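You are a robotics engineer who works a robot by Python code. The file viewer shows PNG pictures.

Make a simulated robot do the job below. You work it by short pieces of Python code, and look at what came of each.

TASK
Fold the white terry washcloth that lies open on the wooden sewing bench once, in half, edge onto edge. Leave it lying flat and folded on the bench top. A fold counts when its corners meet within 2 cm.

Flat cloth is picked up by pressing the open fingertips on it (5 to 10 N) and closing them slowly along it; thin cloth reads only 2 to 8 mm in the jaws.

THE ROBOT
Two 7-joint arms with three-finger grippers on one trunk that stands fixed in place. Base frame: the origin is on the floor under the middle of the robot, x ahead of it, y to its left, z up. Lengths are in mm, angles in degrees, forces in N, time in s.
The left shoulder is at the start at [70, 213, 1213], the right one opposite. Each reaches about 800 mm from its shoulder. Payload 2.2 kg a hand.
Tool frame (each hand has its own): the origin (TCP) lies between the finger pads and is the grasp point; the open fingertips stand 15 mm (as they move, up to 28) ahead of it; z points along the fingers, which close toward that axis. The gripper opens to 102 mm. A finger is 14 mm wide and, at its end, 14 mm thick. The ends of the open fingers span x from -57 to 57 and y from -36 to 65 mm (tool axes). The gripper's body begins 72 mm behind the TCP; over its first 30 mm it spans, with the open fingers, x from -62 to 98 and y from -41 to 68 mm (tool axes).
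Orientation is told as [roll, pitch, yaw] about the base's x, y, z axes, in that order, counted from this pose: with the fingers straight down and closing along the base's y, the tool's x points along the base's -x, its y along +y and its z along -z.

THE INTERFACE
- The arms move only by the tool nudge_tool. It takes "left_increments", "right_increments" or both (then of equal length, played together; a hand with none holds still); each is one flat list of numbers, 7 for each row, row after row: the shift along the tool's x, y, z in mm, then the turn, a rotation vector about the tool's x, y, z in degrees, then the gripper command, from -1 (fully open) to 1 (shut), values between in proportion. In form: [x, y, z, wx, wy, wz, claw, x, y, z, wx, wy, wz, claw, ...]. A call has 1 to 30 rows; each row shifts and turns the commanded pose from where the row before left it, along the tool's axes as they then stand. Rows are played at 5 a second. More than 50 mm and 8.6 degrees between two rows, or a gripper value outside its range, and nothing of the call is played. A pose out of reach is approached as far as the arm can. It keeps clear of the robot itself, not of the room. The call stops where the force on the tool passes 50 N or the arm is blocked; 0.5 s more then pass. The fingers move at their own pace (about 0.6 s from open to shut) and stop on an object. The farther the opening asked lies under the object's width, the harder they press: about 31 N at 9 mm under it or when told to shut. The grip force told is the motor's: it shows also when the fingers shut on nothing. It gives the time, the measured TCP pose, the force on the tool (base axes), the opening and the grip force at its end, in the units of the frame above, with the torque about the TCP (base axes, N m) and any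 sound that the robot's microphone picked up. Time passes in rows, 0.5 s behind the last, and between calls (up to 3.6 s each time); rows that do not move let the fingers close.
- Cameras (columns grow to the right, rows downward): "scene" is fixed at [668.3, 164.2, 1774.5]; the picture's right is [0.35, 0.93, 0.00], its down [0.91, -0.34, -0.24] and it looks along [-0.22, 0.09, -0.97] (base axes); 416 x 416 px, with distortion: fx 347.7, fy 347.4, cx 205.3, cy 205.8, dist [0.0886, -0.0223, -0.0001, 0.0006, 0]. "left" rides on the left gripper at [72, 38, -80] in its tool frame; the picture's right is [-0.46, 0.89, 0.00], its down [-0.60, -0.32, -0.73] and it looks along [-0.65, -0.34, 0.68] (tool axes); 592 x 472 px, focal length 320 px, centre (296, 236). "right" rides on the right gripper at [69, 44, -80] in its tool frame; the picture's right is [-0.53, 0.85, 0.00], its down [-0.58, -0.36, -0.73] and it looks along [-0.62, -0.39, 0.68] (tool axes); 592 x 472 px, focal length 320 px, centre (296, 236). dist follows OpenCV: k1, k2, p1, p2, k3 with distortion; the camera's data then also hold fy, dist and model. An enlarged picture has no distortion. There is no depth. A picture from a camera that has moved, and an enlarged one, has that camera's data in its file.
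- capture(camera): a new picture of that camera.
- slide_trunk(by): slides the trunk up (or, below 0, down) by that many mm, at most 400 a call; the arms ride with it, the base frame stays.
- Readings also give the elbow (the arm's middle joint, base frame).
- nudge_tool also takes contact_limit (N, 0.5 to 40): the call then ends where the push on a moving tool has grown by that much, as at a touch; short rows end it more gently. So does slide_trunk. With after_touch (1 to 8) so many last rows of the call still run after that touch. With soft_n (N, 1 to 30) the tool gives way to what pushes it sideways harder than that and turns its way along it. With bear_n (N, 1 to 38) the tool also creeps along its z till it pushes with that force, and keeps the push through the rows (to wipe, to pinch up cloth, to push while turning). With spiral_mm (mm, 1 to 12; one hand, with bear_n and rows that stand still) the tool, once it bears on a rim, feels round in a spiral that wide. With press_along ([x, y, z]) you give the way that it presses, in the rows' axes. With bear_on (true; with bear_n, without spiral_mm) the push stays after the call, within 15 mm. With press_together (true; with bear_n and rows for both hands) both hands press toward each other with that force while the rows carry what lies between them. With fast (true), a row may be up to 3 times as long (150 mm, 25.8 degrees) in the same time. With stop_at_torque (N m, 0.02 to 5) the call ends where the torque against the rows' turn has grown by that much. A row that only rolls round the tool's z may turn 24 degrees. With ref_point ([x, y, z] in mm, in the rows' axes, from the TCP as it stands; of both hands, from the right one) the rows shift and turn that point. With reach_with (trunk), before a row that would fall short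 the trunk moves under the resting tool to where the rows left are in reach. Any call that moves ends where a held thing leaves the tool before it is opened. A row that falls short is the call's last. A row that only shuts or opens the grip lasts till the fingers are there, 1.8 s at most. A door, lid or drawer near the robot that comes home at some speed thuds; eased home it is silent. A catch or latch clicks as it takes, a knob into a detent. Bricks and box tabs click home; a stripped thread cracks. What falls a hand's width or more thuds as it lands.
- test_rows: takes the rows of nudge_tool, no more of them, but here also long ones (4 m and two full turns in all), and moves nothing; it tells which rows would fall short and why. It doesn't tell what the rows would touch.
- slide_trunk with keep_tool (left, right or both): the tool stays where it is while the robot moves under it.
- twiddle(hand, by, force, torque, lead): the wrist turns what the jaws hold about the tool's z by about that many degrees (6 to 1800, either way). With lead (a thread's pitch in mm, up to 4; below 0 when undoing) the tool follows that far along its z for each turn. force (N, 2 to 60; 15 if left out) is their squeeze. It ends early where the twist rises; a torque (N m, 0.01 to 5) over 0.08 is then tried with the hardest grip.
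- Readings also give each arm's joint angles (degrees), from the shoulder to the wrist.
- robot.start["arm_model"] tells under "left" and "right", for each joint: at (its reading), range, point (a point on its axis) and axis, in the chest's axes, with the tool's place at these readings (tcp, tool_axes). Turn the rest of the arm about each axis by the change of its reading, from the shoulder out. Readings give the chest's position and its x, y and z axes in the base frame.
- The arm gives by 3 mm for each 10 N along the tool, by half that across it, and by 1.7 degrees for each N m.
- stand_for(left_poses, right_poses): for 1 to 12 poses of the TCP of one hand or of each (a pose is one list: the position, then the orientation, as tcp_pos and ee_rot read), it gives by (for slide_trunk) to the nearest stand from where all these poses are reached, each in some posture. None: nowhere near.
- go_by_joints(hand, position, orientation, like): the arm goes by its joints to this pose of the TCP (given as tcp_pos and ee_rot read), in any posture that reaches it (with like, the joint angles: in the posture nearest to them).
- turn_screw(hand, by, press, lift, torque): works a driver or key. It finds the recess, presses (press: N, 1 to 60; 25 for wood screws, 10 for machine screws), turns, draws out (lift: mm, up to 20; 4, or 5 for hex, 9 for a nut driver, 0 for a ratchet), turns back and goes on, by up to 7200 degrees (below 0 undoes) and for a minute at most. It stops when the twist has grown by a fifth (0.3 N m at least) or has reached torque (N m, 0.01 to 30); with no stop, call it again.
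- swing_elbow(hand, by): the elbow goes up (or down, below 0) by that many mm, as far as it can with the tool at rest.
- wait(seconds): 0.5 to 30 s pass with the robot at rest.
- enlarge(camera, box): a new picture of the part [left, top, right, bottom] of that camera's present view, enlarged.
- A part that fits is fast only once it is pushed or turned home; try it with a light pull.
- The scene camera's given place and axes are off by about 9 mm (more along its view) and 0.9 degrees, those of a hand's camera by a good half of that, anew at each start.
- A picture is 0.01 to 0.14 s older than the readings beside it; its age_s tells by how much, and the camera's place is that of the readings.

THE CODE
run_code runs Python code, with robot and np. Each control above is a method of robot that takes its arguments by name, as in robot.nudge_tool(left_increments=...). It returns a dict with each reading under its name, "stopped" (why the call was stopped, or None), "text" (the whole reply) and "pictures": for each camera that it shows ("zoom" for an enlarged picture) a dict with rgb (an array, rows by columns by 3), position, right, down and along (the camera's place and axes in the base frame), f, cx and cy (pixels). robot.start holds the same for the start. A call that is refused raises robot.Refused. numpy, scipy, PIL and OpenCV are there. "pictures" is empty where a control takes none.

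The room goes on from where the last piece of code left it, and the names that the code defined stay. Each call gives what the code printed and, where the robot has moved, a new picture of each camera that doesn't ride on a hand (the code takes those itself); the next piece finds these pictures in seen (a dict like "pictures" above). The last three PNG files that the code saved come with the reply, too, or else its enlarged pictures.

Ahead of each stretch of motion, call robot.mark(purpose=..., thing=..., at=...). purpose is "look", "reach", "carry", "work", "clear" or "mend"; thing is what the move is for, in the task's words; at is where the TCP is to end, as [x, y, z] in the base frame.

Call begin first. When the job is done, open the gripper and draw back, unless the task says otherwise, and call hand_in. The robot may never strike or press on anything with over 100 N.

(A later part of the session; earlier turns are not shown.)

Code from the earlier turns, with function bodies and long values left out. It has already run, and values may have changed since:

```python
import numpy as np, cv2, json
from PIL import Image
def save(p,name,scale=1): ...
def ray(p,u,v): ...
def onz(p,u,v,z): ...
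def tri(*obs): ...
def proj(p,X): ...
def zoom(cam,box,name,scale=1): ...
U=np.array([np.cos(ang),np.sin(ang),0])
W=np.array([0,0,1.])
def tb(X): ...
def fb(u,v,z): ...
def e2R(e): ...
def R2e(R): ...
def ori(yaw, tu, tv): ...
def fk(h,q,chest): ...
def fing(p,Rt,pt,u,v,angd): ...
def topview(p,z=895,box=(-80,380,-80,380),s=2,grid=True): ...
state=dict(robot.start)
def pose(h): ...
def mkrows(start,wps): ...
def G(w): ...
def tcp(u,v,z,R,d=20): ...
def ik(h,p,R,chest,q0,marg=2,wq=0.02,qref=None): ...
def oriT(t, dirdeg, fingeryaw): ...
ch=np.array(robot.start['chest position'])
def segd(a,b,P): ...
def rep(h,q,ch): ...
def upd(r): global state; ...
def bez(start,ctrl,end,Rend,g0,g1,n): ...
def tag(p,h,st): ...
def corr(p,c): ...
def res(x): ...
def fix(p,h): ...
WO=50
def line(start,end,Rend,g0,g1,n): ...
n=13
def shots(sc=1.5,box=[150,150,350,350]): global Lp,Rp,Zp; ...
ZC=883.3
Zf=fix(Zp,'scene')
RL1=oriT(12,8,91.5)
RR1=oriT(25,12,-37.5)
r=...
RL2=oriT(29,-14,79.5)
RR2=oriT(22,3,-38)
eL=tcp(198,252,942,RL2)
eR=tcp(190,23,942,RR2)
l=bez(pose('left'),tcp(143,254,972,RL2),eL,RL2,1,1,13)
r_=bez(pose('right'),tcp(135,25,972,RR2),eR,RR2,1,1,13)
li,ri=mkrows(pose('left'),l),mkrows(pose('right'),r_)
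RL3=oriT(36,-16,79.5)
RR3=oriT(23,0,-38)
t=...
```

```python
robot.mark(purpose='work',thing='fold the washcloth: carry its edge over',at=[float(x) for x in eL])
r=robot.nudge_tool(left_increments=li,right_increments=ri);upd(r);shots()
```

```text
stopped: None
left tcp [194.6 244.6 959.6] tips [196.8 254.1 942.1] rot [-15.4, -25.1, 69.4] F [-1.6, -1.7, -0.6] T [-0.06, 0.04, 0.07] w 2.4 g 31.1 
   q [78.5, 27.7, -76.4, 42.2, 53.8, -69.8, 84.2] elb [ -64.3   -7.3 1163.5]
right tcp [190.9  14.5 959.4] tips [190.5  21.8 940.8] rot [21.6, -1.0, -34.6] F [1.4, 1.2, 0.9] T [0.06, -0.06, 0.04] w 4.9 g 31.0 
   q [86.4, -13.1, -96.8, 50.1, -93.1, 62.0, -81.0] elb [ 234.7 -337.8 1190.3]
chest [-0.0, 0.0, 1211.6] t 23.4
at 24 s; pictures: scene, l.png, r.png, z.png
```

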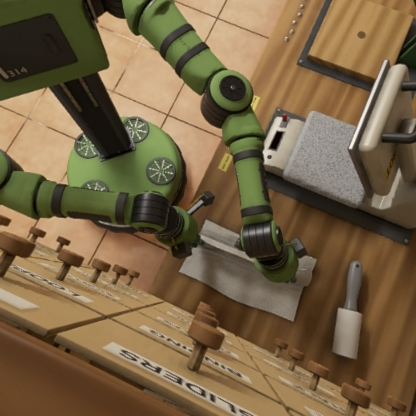

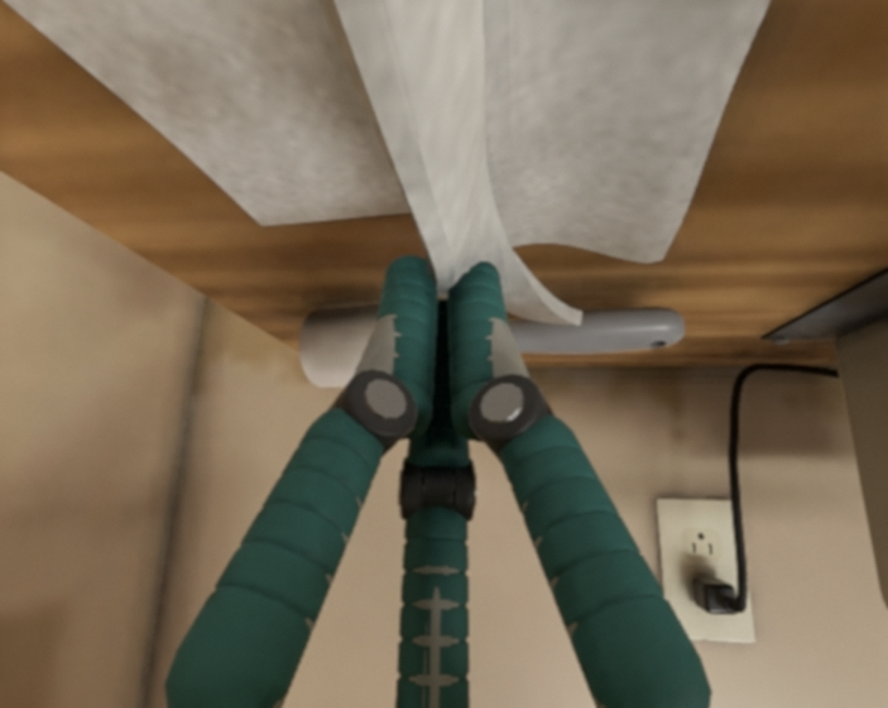

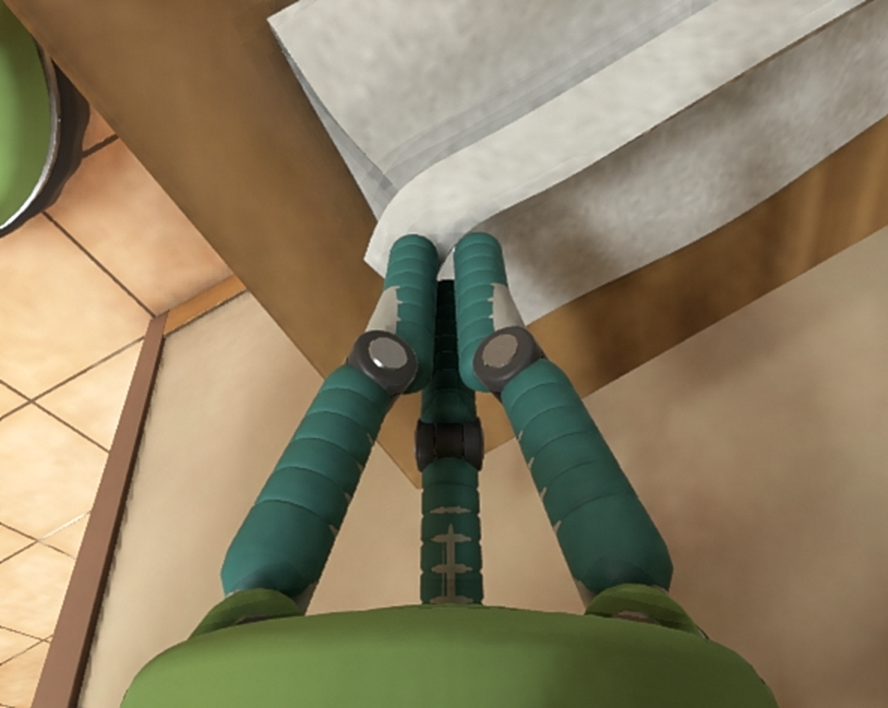

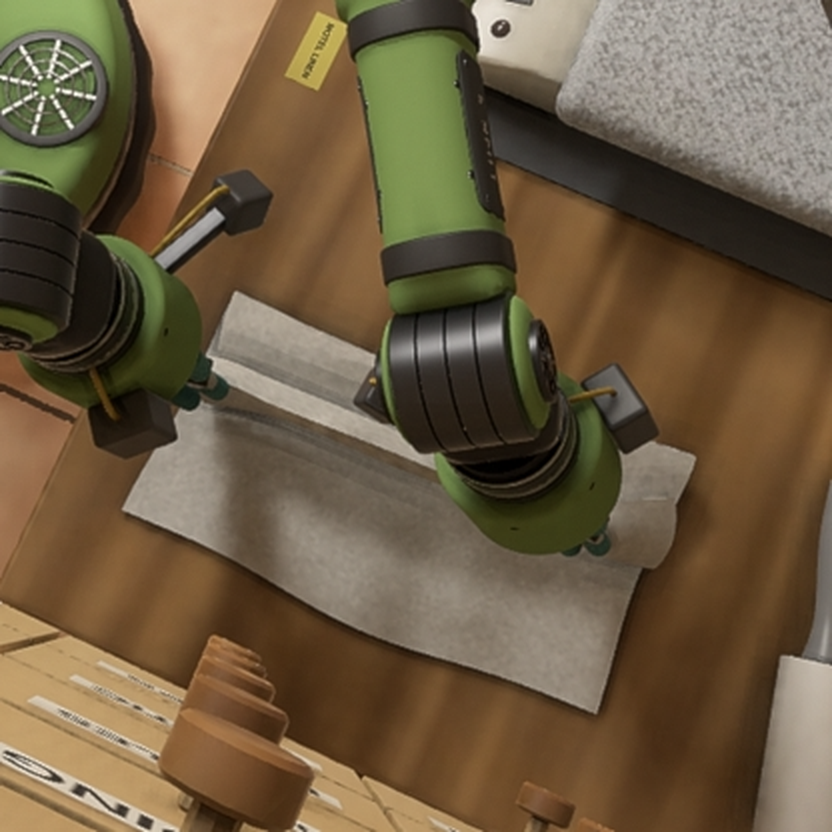

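```python
Zf=fix(Zp,'scene');Lf=fix(Lp,'left');Rf=fix(Rp,'right')
print('fold R',tb(onz(Zf,237/2,291/2,ZC+5)),tri((Zf,237/2,291/2),(Rf,267/1.5,18/1.5)),'fold L',tb(onz(Zf,696/2,457/2,ZC+5)),tb(onz(Lf,660/1.5,262/1.5,ZC+5)))
print(tb(tri((Zf,237/2,291/2),(Rf,267/1.5,18/1.5))[0]),tb(tri((Zf,696/2,457/2),(Lf,660/1.5,262/1.5))[0]))
print('C',tb(tri((Zf,599/2,713/2),(Lf,260/1.5,225/1.5))[0]))
Za=zoom('scene',[175,205,245,275],'a.png',2);Zb=zoom('scene',[265,230,335,300],'b.png',2)
Zc=zoom('left',[200,60,460,260],'c.png',1.6)
```

```text
fold R [119.9  21.1 888.3] (array([503.9, 229.3, 889.9]), [0.8, 0.8]) fold L [121.9 317.6 888.3] [115.9 360.2 888.3]
[120.5  20.4 889.9] [127.1 312.  909.9]
C [284.5 304.7 885.2]
at 24 s; pictures: a.png, b.png, c.png
```

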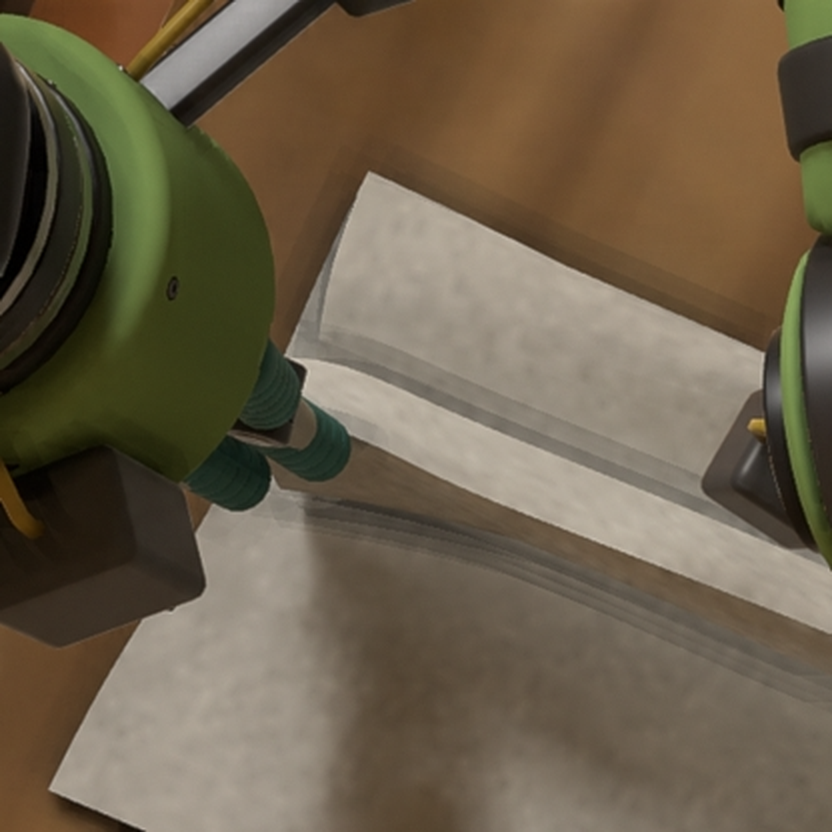

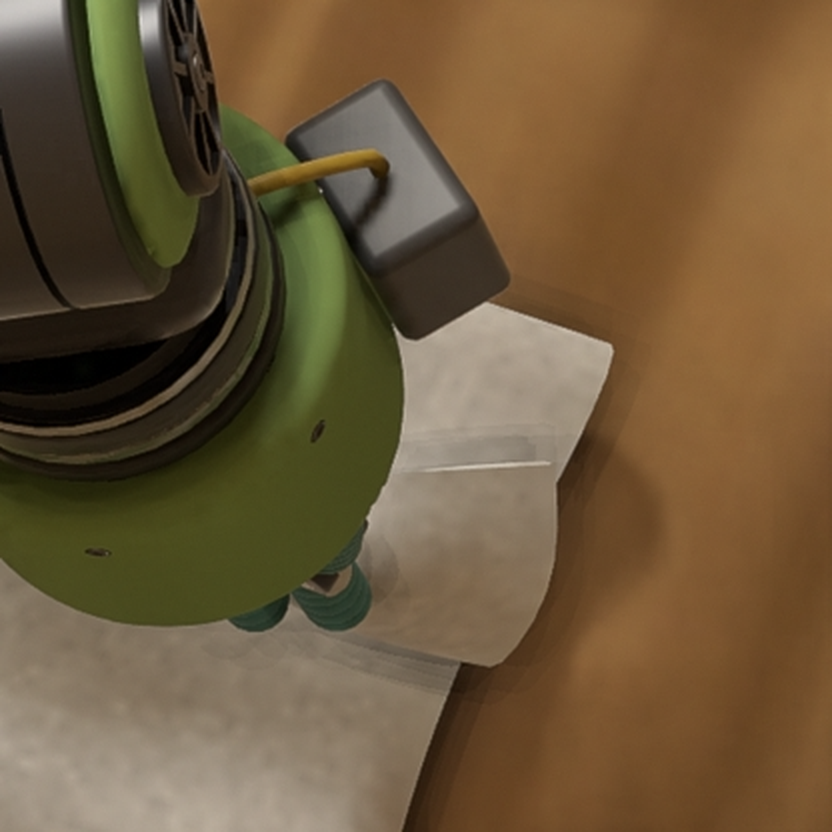

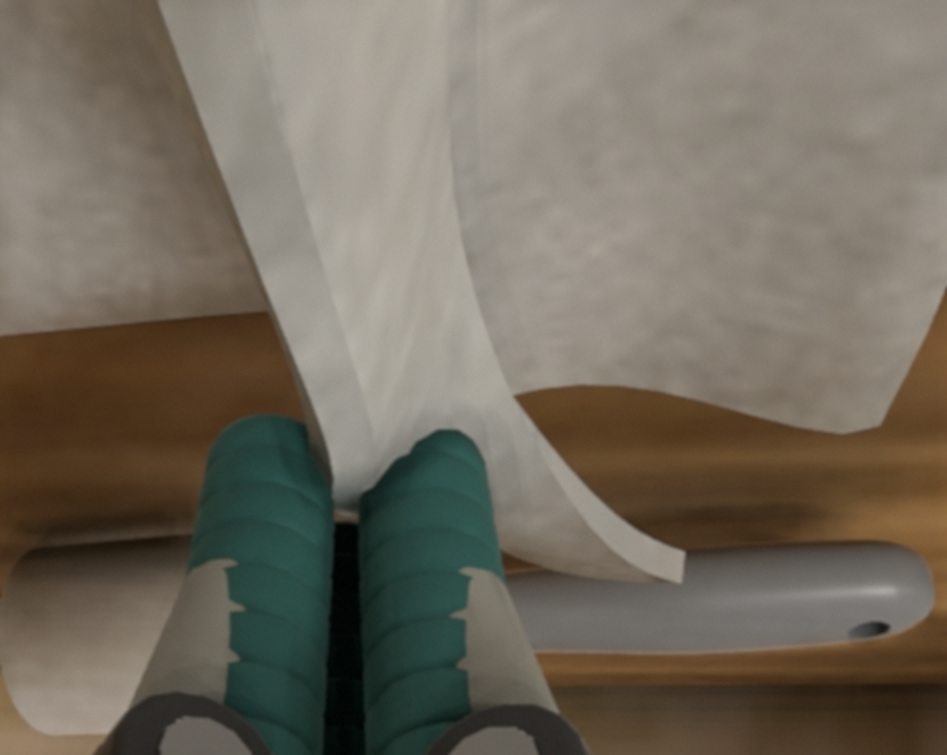

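```python
RL3=oriT(35.5,-16,79.5);RR3=oriT(22,0,-40.5)
eL=tcp(241,252,909,RL3);eR=tcp(231,21,906,RR3)
l=bez(pose('left'),tcp(228,252,932,RL3),eL,RL3,1,1,9);r_=bez(pose('right'),tcp(219,22,930,RR3),eR,RR3,1,1,9)
li,ri=mkrows(pose('left'),l),mkrows(pose('right'),r_)
t=robot.test_rows(left_increments=li,right_increments=ri)['text'];print(t)
if 'every row' in t:
    robot.mark(purpose='work',thing='fold the washcloth: lay edge onto edge',at=[float(x) for x in eL])
    r=robot.nudge_tool(left_increments=li,right_increments=ri);upd(r);shots(box=[165,195,325,355])
```

```text
every row is in reach
stopped: None
left tcp [237.9 241.2 926.7] tips [241.2 252.5 910.5] rot [-19.7, -30.5, 68.6] F [-1.9, -1.2, 1.1] T [0.01, 0.03, 0.09] w 2.5 g 30.7 
   q [75.8, 17.2, -77.9, 28.3, 48.2, -57.9, 84.0] elb [ -18.6  -39.3 1149. ]
right tcp [230.5  13.3 925.5] tips [230.6  20.8 907. ] rot [22.2, -0.2, -40.6] F [0.3, 1.5, 2.1] T [0.08, -0.01, 0.04] w 4.9 g 30.9 
   q [82.4, -12.3, -97.9, 43.7, -94.0, 58.4, -81.6] elb [ 234.7 -343.1 1169.1]
chest [-0.7, -0.6, 1212.4] t 25.9
at 26 s; pictures: scene, l.png, r.png, z.png
```

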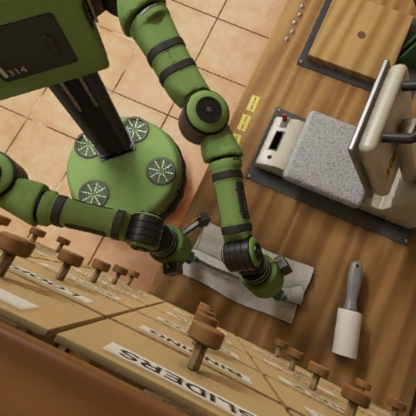

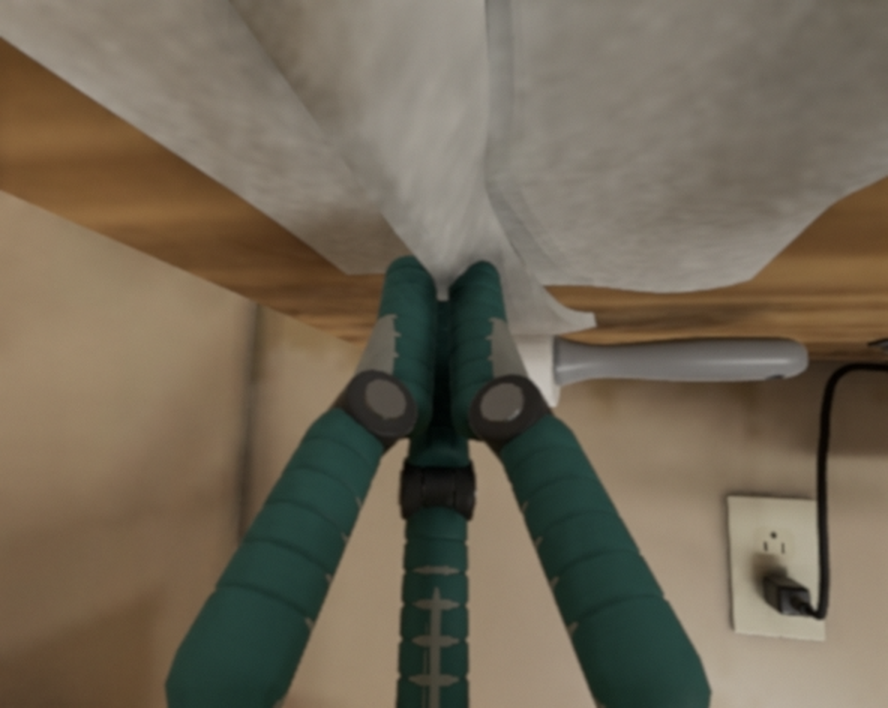

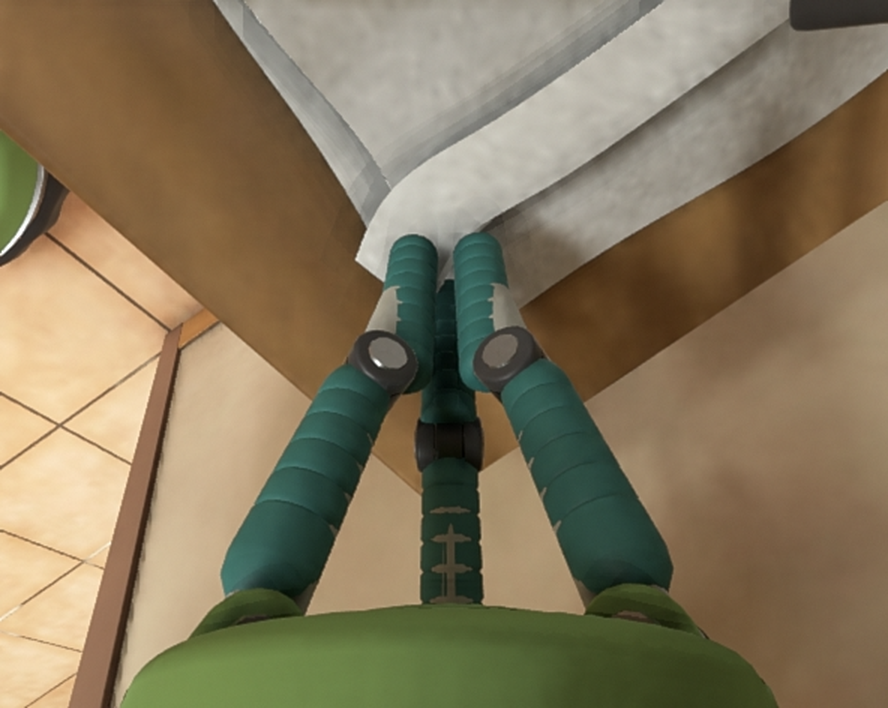

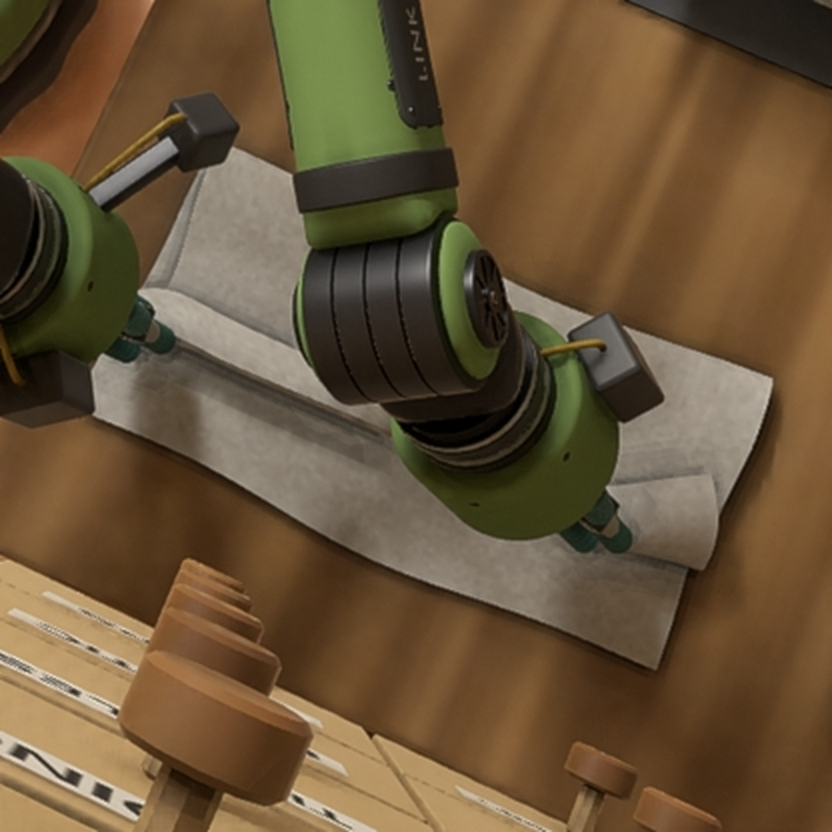

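```python
Zf=fix(Zp,'scene')
Image.fromarray(topview(Zf,ZC+5,(80,320,-30,340),2.6)).save('t.png')
print('fold L',tb(onz(Zf,773/2,378/2,ZC+6)),'C',tb(onz(Zf,657/2,670/2,ZC)))
Lf=fix(Lp,'left')
X=tri((Zf,710/2,474/2),(Lf,595/1.5,315/1.5));print('B?',tb(X[0]),X[1])
```

```text
fold L [143.7 315.5 889.3] C [291.8 302.6 883.3]
B? [199.5 295.7 904.4] [0.3, 0.3]
at 26 s; pictures: t.png
```

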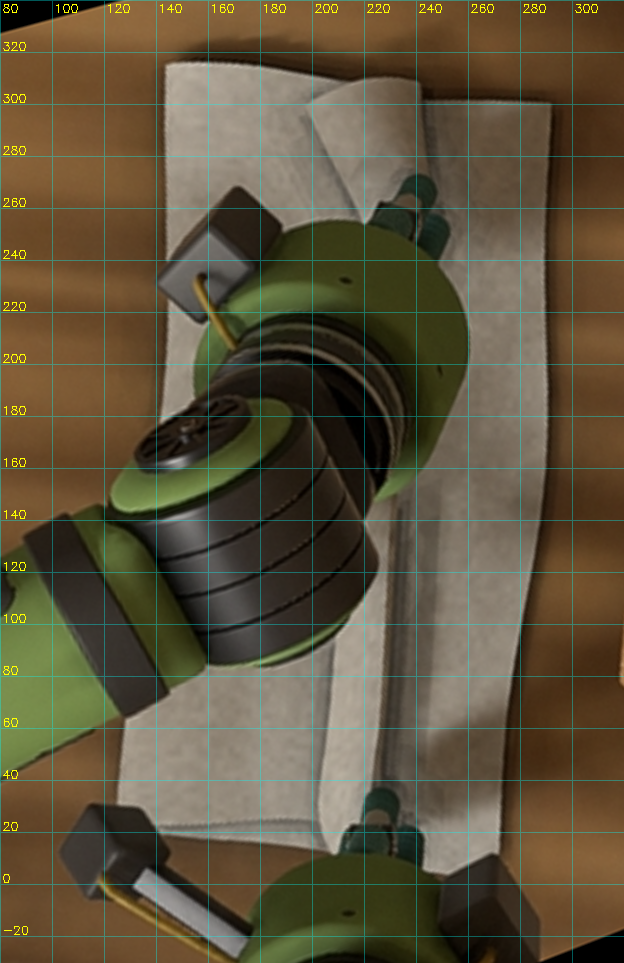

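```python
pL,RL=pose('left');pR,RR=pose('right')
n=6;g1=G(76)
l=[(pL+(13*W+3*U)*i/n,RL,0.95+(g1-0.95)*i/n) for i in range(1,n+1)]
r_=[(pR+(9*W+3*U)*i/n,RR,0.92+(g1-0.92)*i/n) for i in range(1,n+1)]
robot.mark(purpose='clear',thing='let go of the washcloth',at=[float(x) for x in l[-1][0]])
r=robot.nudge_tool(left_increments=mkrows(pose('left'),l),right_increments=mkrows(pose('right'),r_));upd(r);shots(box=[165,195,325,355])
```

```text
stopped: None
left tcp [241.  242.1 938.1] tips [244.3 253.3 921.9] rot [-19.9, -30.3, 68.8] F [-0.2, 0.7, -0.6] T [0.01, 0.0, -0.04] w 74.0 g 0.0 
   q [76.7, 18.1, -77.6, 30.6, 47.9, -59.5, 84.7] elb [ -26.6  -36.  1152.4]
right tcp [233.9  13.3 934.5] tips [234.   20.8 915.9] rot [21.9, -0.3, -40.7] F [0.1, 0.7, -0.2] T [0.02, 0.0, 0.01] w 74.1 g 0.0 
   q [83.3, -12.2, -97.5, 43.7, -93.6, 59.5, -81.8] elb [ 236.4 -343.3 1175.2]
chest [0.9, -0.2, 1211.9] t 27.5
at 27 s; pictures: scene, l.png, r.png, z.png
```

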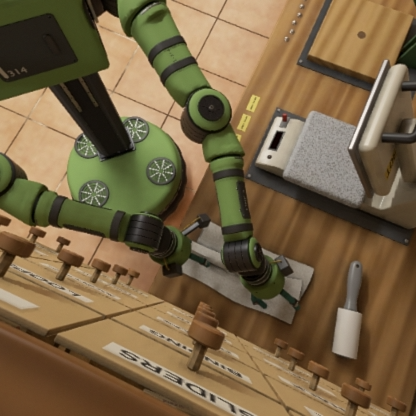

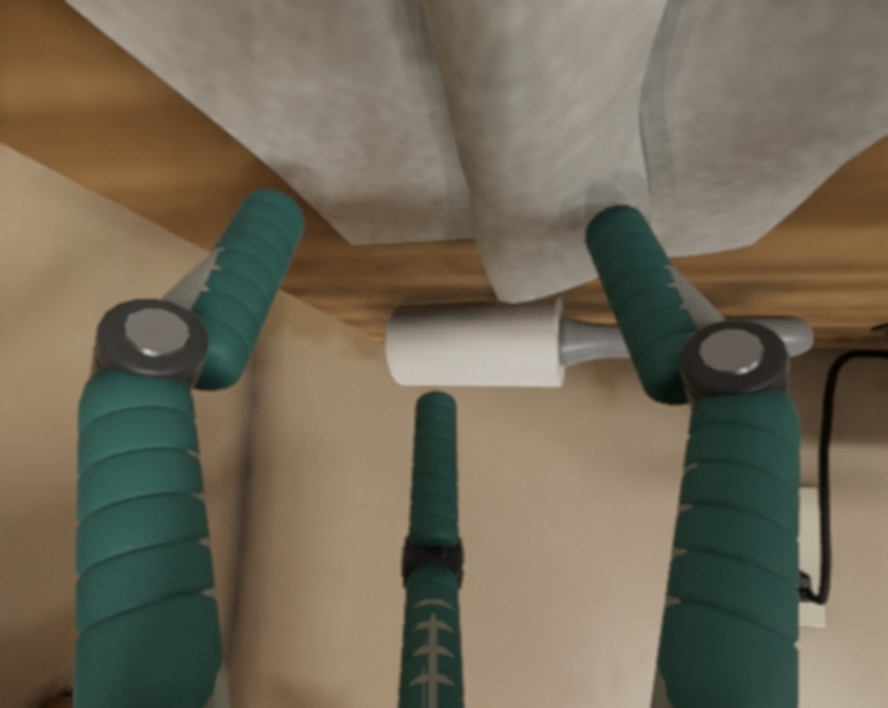

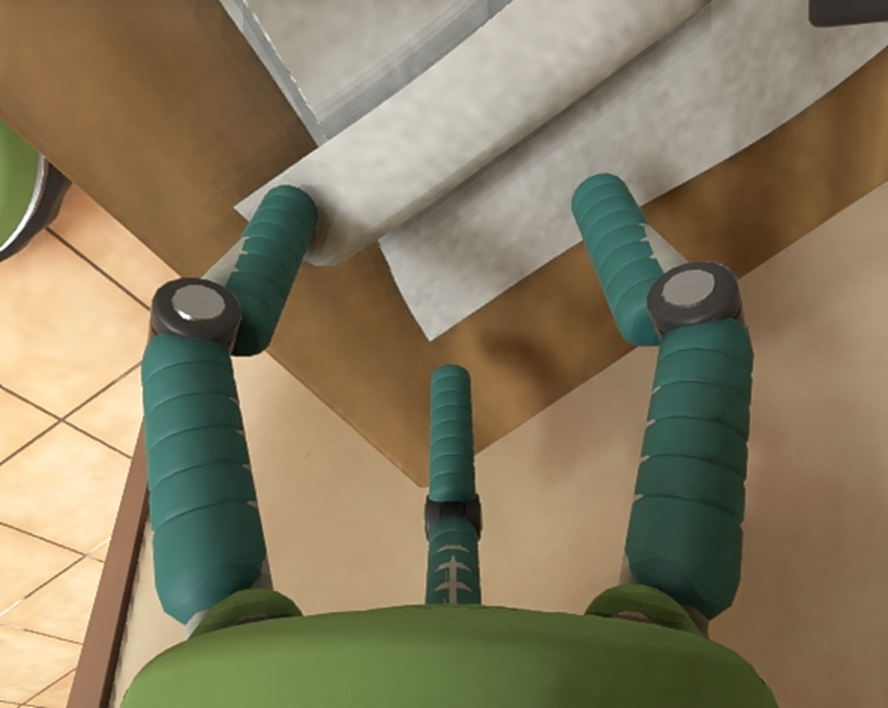

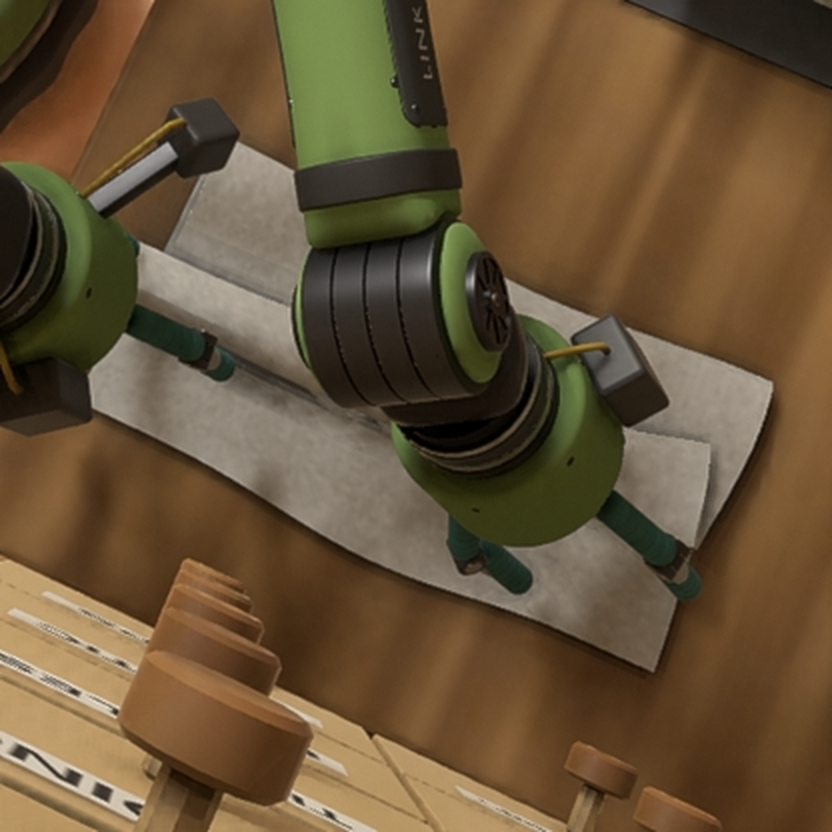

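```python
Zf=fix(Zp,'scene');Lf=fix(Lp,'left');Rf=fix(Rp,'right')
Image.fromarray(topview(Zf,ZC+12,(80,320,-30,340),2.6)).save('t.png')
def fingers(h):
    p,R=pose(h);r=state[h+'_gripper_width']/2+7
    return [tb(p+R@np.array([r*np.cos(np.radians(a)),r*np.sin(np.radians(a)),18])) for a in(90,-30,210)]
print(fingers('left'),fingers('right'))
for z in (895,900,905): print(z,'A',tb(onz(Rf,233/1.5,208/1.5,z)),'B',tb(onz(Zf,710/2,442/2,z)))
print('D',tb(onz(Rf,431/1.5,341/1.5,ZC)),'C',tb(onz(Zf,654/2,672/2,ZC)))
Za=zoom('right',[110,30,330,240],'a.png',2);Zb=zoom('left',[280,60,500,240],'b.png',1.6)
```

```text
[array([202.4, 245.7, 910.6]), array([275.6, 224.4, 910.7]), array([253.9, 286.5, 949.2])] [array([234.1,  60.9, 934.2]), array([ 1.958e+02, -3.000e-01,  9.094e+02]), array([ 2.721e+02, -6.000e-01,  9.098e+02])]
895 A [186.6  -9.9 895. ] B [183.9 293.9 895. ]
900 A [185.6  -8.6 900. ] B [184.5 292.7 900. ]
905 A [184.6  -7.4 905. ] B [185.1 291.5 905. ]
D [268.8   2.7 883.3] C [293.1 301.5 883.3]
at 27 s; pictures: t.png, a.png, b.png
```

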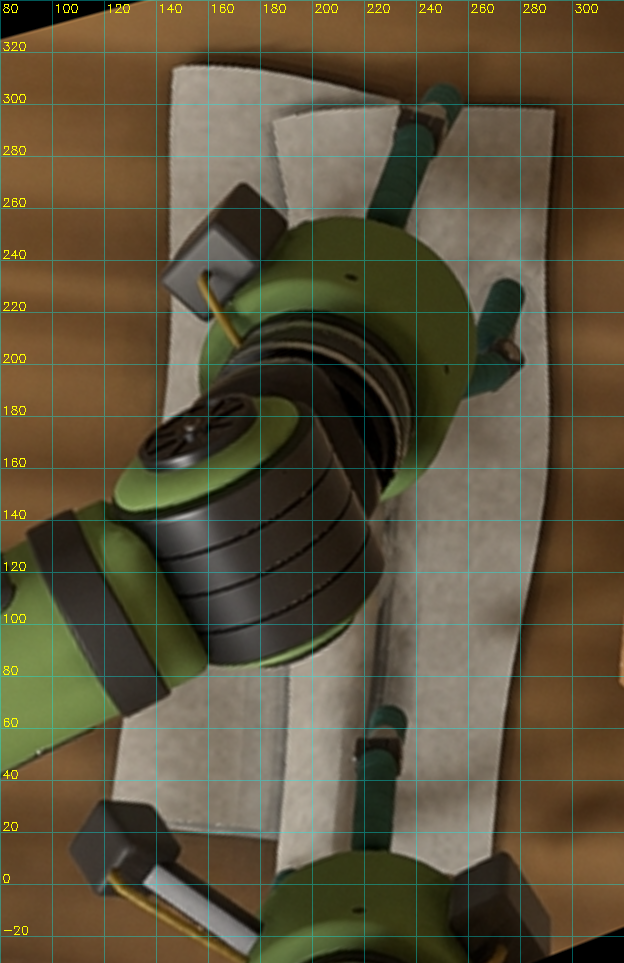

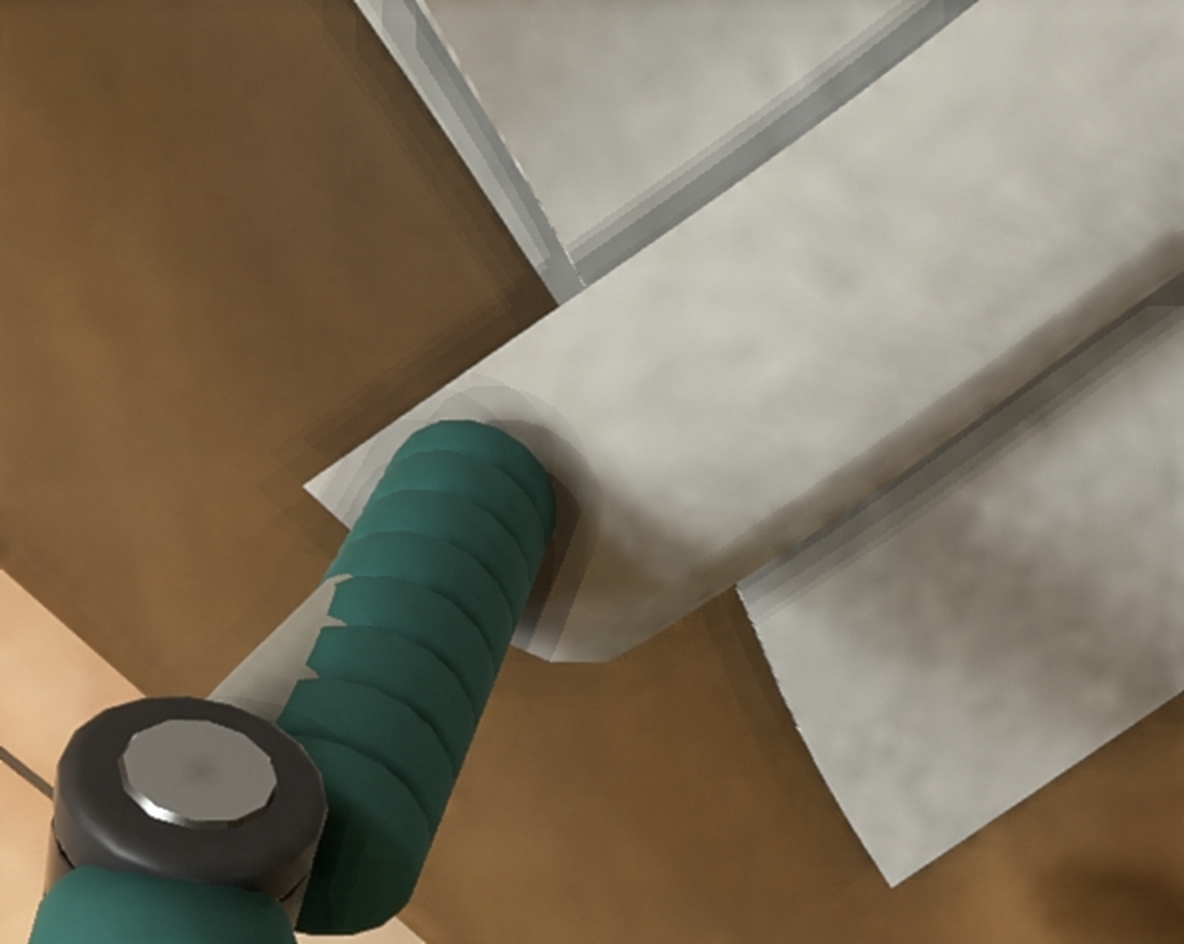

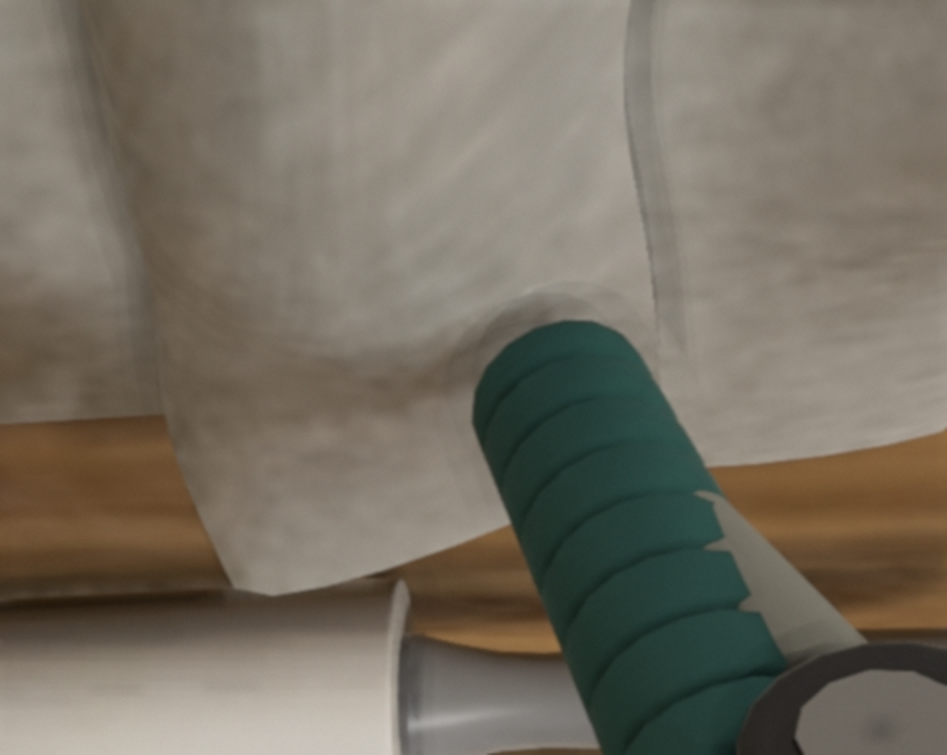

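```python
def floc(h,a):
    r=state[h+'_gripper_width']/2+7;return np.array([r*np.cos(np.radians(a)),r*np.sin(np.radians(a)),18])
def sweep(h,a,tgt,Rend,n,g):
    p,R=pose(h);f=floc(h,a);w=line((p+R@f,R),tgt,Rend,g,g,n)
    return [(q-Q@f,Q,g) for q,Q,g in w]
for tl in (44,46,48,50):
    RL4=oriT(tl,-36,79.5+14);RR4=ori(-40.5,12,22)
    l=sweep('left',90,fb(260,254,909),RL4,10,g1);r_=sweep('right',-30,fb(250,9,908),RR4,10,g1)
    li,ri=mkrows(pose('left'),l),mkrows(pose('right'),r_)
    t=robot.test_rows(left_increments=li,right_increments=ri)['text'];print(tl,t)
    for h,w in(('left',l),('right',r_)):
        pp,RR,_=w[-1];q,e,er=ik(h,pp,RR,ch,np.array(state[h+'_joint angles']),marg=0);P=fk(h,q,ch)[2]
        print('  ',h,q.round(0),round(e,1),'elb',tb(P[3]),'wrist',tb(P[5]),'cam',tb(pp+RR@np.array([72,40,-80])),[tb(pp+RR@floc(h,a)) for a in(90,-30,210)])
    if 'every row' in t: break
```

```text
44 every row is in reach
   left [ 75.  17. -75.  28.  50. -43.  79.] 0.0 elb [ -18.7  -40.2 1142.6] wrist [ 204.   123.  1096.7] cam [242.1 139.3 945.4] [array([260., 254., 909.]), array([327.6, 221.3, 921.8]), array([308. , 284.3, 959.9])]
   right [  85.  -15. -102.   36.  -99.   59.  -82.] 0.0 elb [ 222.6 -333.5 1181. ] wrist [ 239.5  -58.2 1133.6] cam [ 194.5   31.4 1013. ] [array([284.7,  68.8, 940.3]), array([250.,   9., 908.]), array([324.6,   6. , 923.5])]
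at 27 s; pictures: scene
```

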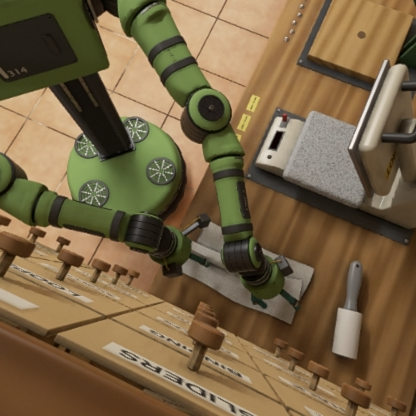

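```python
robot.mark(purpose='work',thing='unroll the curled edge of the washcloth onto the far edge',at=[float(x) for x in l[-1][0]])
r=robot.nudge_tool(left_increments=li,right_increments=ri,contact_limit=8);upd(r);shots(box=[165,195,325,355])
print(fingers('left'),fingers('right'))
```

```text
stopped: None
left tcp [290.5 242.4 943.8] tips [298.6 253.6 929.4] rot [-33.7, -29.9, 66.7] F [-0.7, 0.0, -0.1] T [0.01, -0.01, 0.02] w 74.0 g 0.0 
   q [74.9, 16.3, -73.5, 26.8, 49.5, -43.5, 78.4] elb [ -17.   -45.3 1144.6]
right tcp [282.3  21.2 940.2] tips [286.3  28.7 922.1] rot [22.5, -11.7, -42.8] F [-0.4, 0.2, 0.3] T [0.04, 0.0, 0.02] w 74.1 g 0.1 
   q [84.9, -15.2, -102.1, 36.9, -99.1, 58.5, -82.2] elb [ 223.9 -331.3 1180.2]
chest [0.9, -0.2, 1211.8] t 30.4
[array([259.2, 253.3, 909.7]), array([326.8, 220.5, 922.4]), array([307.3, 283.7, 960.4])] [array([284.1,  68.7, 940.4]), array([249.5,   9. , 907.9]), array([324.1,   6. , 923.4])]
at 30 s; pictures: scene, l.png, r.png, z.png
```

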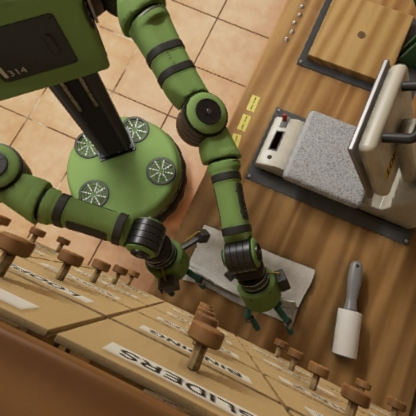

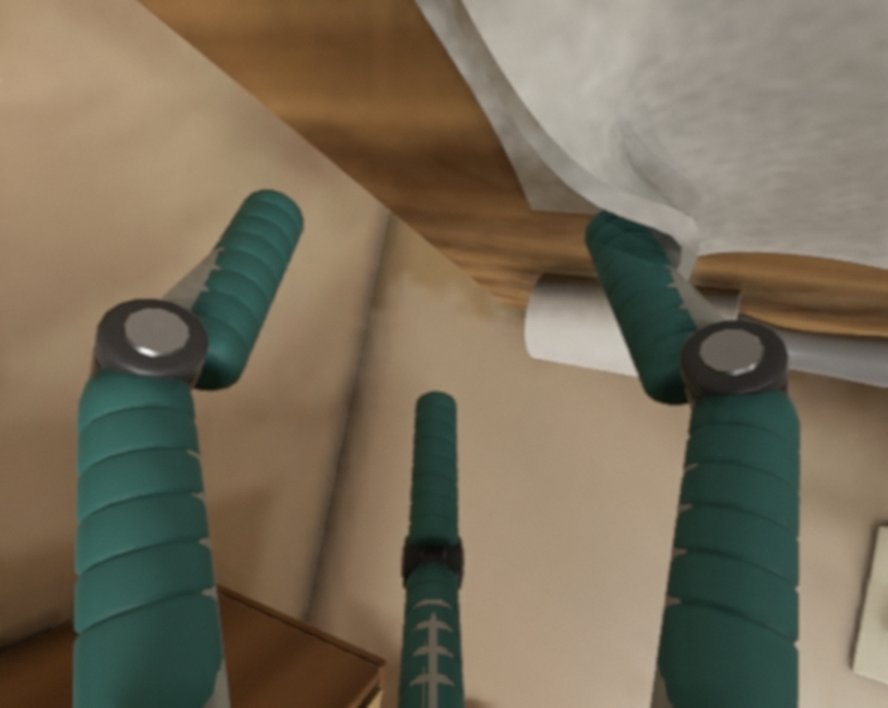

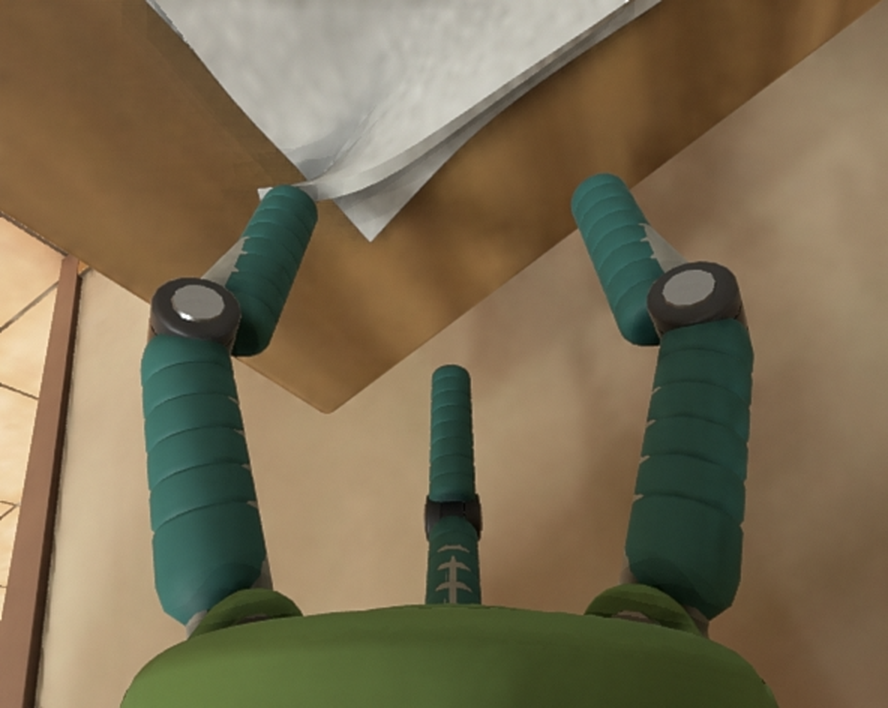

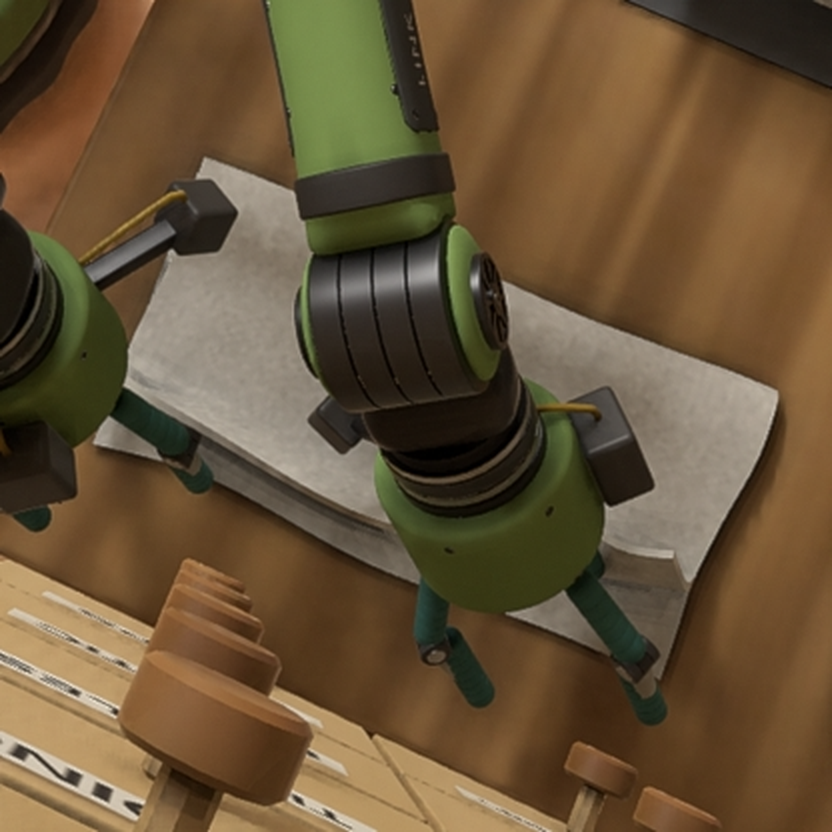

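```python
def sweepb(h,a,ctrl,tgt,Rend,n,g):
    p,R=pose(h);f=floc(h,a);w=bez((p+R@f,R),ctrl,tgt,Rend,g,g,n)
    return [(q-Q@f,Q,g) for q,Q,g in w]
RL5=oriT(48,-39,79.5+14);RR5=ori(-40.5,20,27)
l=sweepb('left',90,fb(272,253,922),fb(272,252,950),RL5,7,g1);r_=sweepb('right',-30,fb(262,9,920),fb(260,8,946),RR5,7,g1)
li,ri=mkrows(pose('left'),l),mkrows(pose('right'),r_)
t=robot.test_rows(left_increments=li,right_increments=ri)['text'];print(t)
ok=True
for h,w in(('left',l),('right',r_)):
  for k_ in (2,4,6):
    pp,RR,_=w[k_];q,e,er=ik(h,pp,RR,ch,np.array(state[h+'_joint angles']),marg=0);P=fk(h,q,ch)[2]
    print('  ',h,q.round(0),round(e,1),'elb',tb(P[3]),'wrist',tb(P[5]))
    if h=='right' and tb(P[5])[0]>243: ok=False
if 'every row' in t and ok:
    robot.mark(purpose='clear',thing='let the washcloth corners drop',at=[float(x) for x in l[-1][0]])
    r=robot.nudge_tool(left_increments=li,right_increments=ri);upd(r);shots(box=[165,195,325,355])
```

```text
every row is in reach
   left [ 75.  18. -74.  32.  48. -44.  81.] 0.0 elb [ -24.6  -35.1 1144.6] wrist [ 205.7  119.3 1106.4]
   left [ 76.  21. -74.  37.  46. -45.  83.] 0.0 elb [ -33.9  -27.8 1147.6] wrist [ 204.1  116.3 1117.6]
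   left [ 76.  23. -74.  41.  45. -46.  84.] 0.0 elb [ -42.4  -21.7 1150.3] wrist [ 201.2  114.2 1127.6]
   right [  87.  -12. -104.   45. -103.   58.  -75.] 0.0 elb [ 239.1 -342.  1192.7] wrist [ 233.7  -66.8 1142.1]
   right [  90.  -10. -105.   51. -107.   58.  -69.] 0.0 elb [ 248.7 -347.6 1204.4] wrist [ 225.6  -73.6 1152.4]
   right [  92.   -9. -105.   55. -109.   59.  -65.] 0.0 elb [ 253.7 -350.9 1213.2] wrist [ 217.9  -78.3 1161.2]
stopped: None
left tcp [302.3 237.  983.9] tips [311.6 248.6 970.6] rot [-37.8, -32.5, 66.0] F [0.0, -0.2, 0.0] T [0.04, 0.03, 0.01] w 74.0 g 0.2 
   q [77.8, 22.8, -79.8, 41.0, 48.2, -44.6, 86.3] elb [ -40.1  -18.9 1155.1]
right tcp [288.5  16.7 981.1] tips [295.1  25.5 964.4] rot [28.0, -19.2, -45.5] F [-0.3, 0.0, -0.6] T [0.03, 0.0, -0.01] w 74.1 g 0.1 
   q [92.1, -9.1, -106.4, 55.1, -108.3, 58.1, -65.1] elb [ 252.1 -350.4 1217.6]
chest [1.0, -0.3, 1211.8] t 32.6
at 33 s; pictures: scene, l.png, r.png, z.png
```

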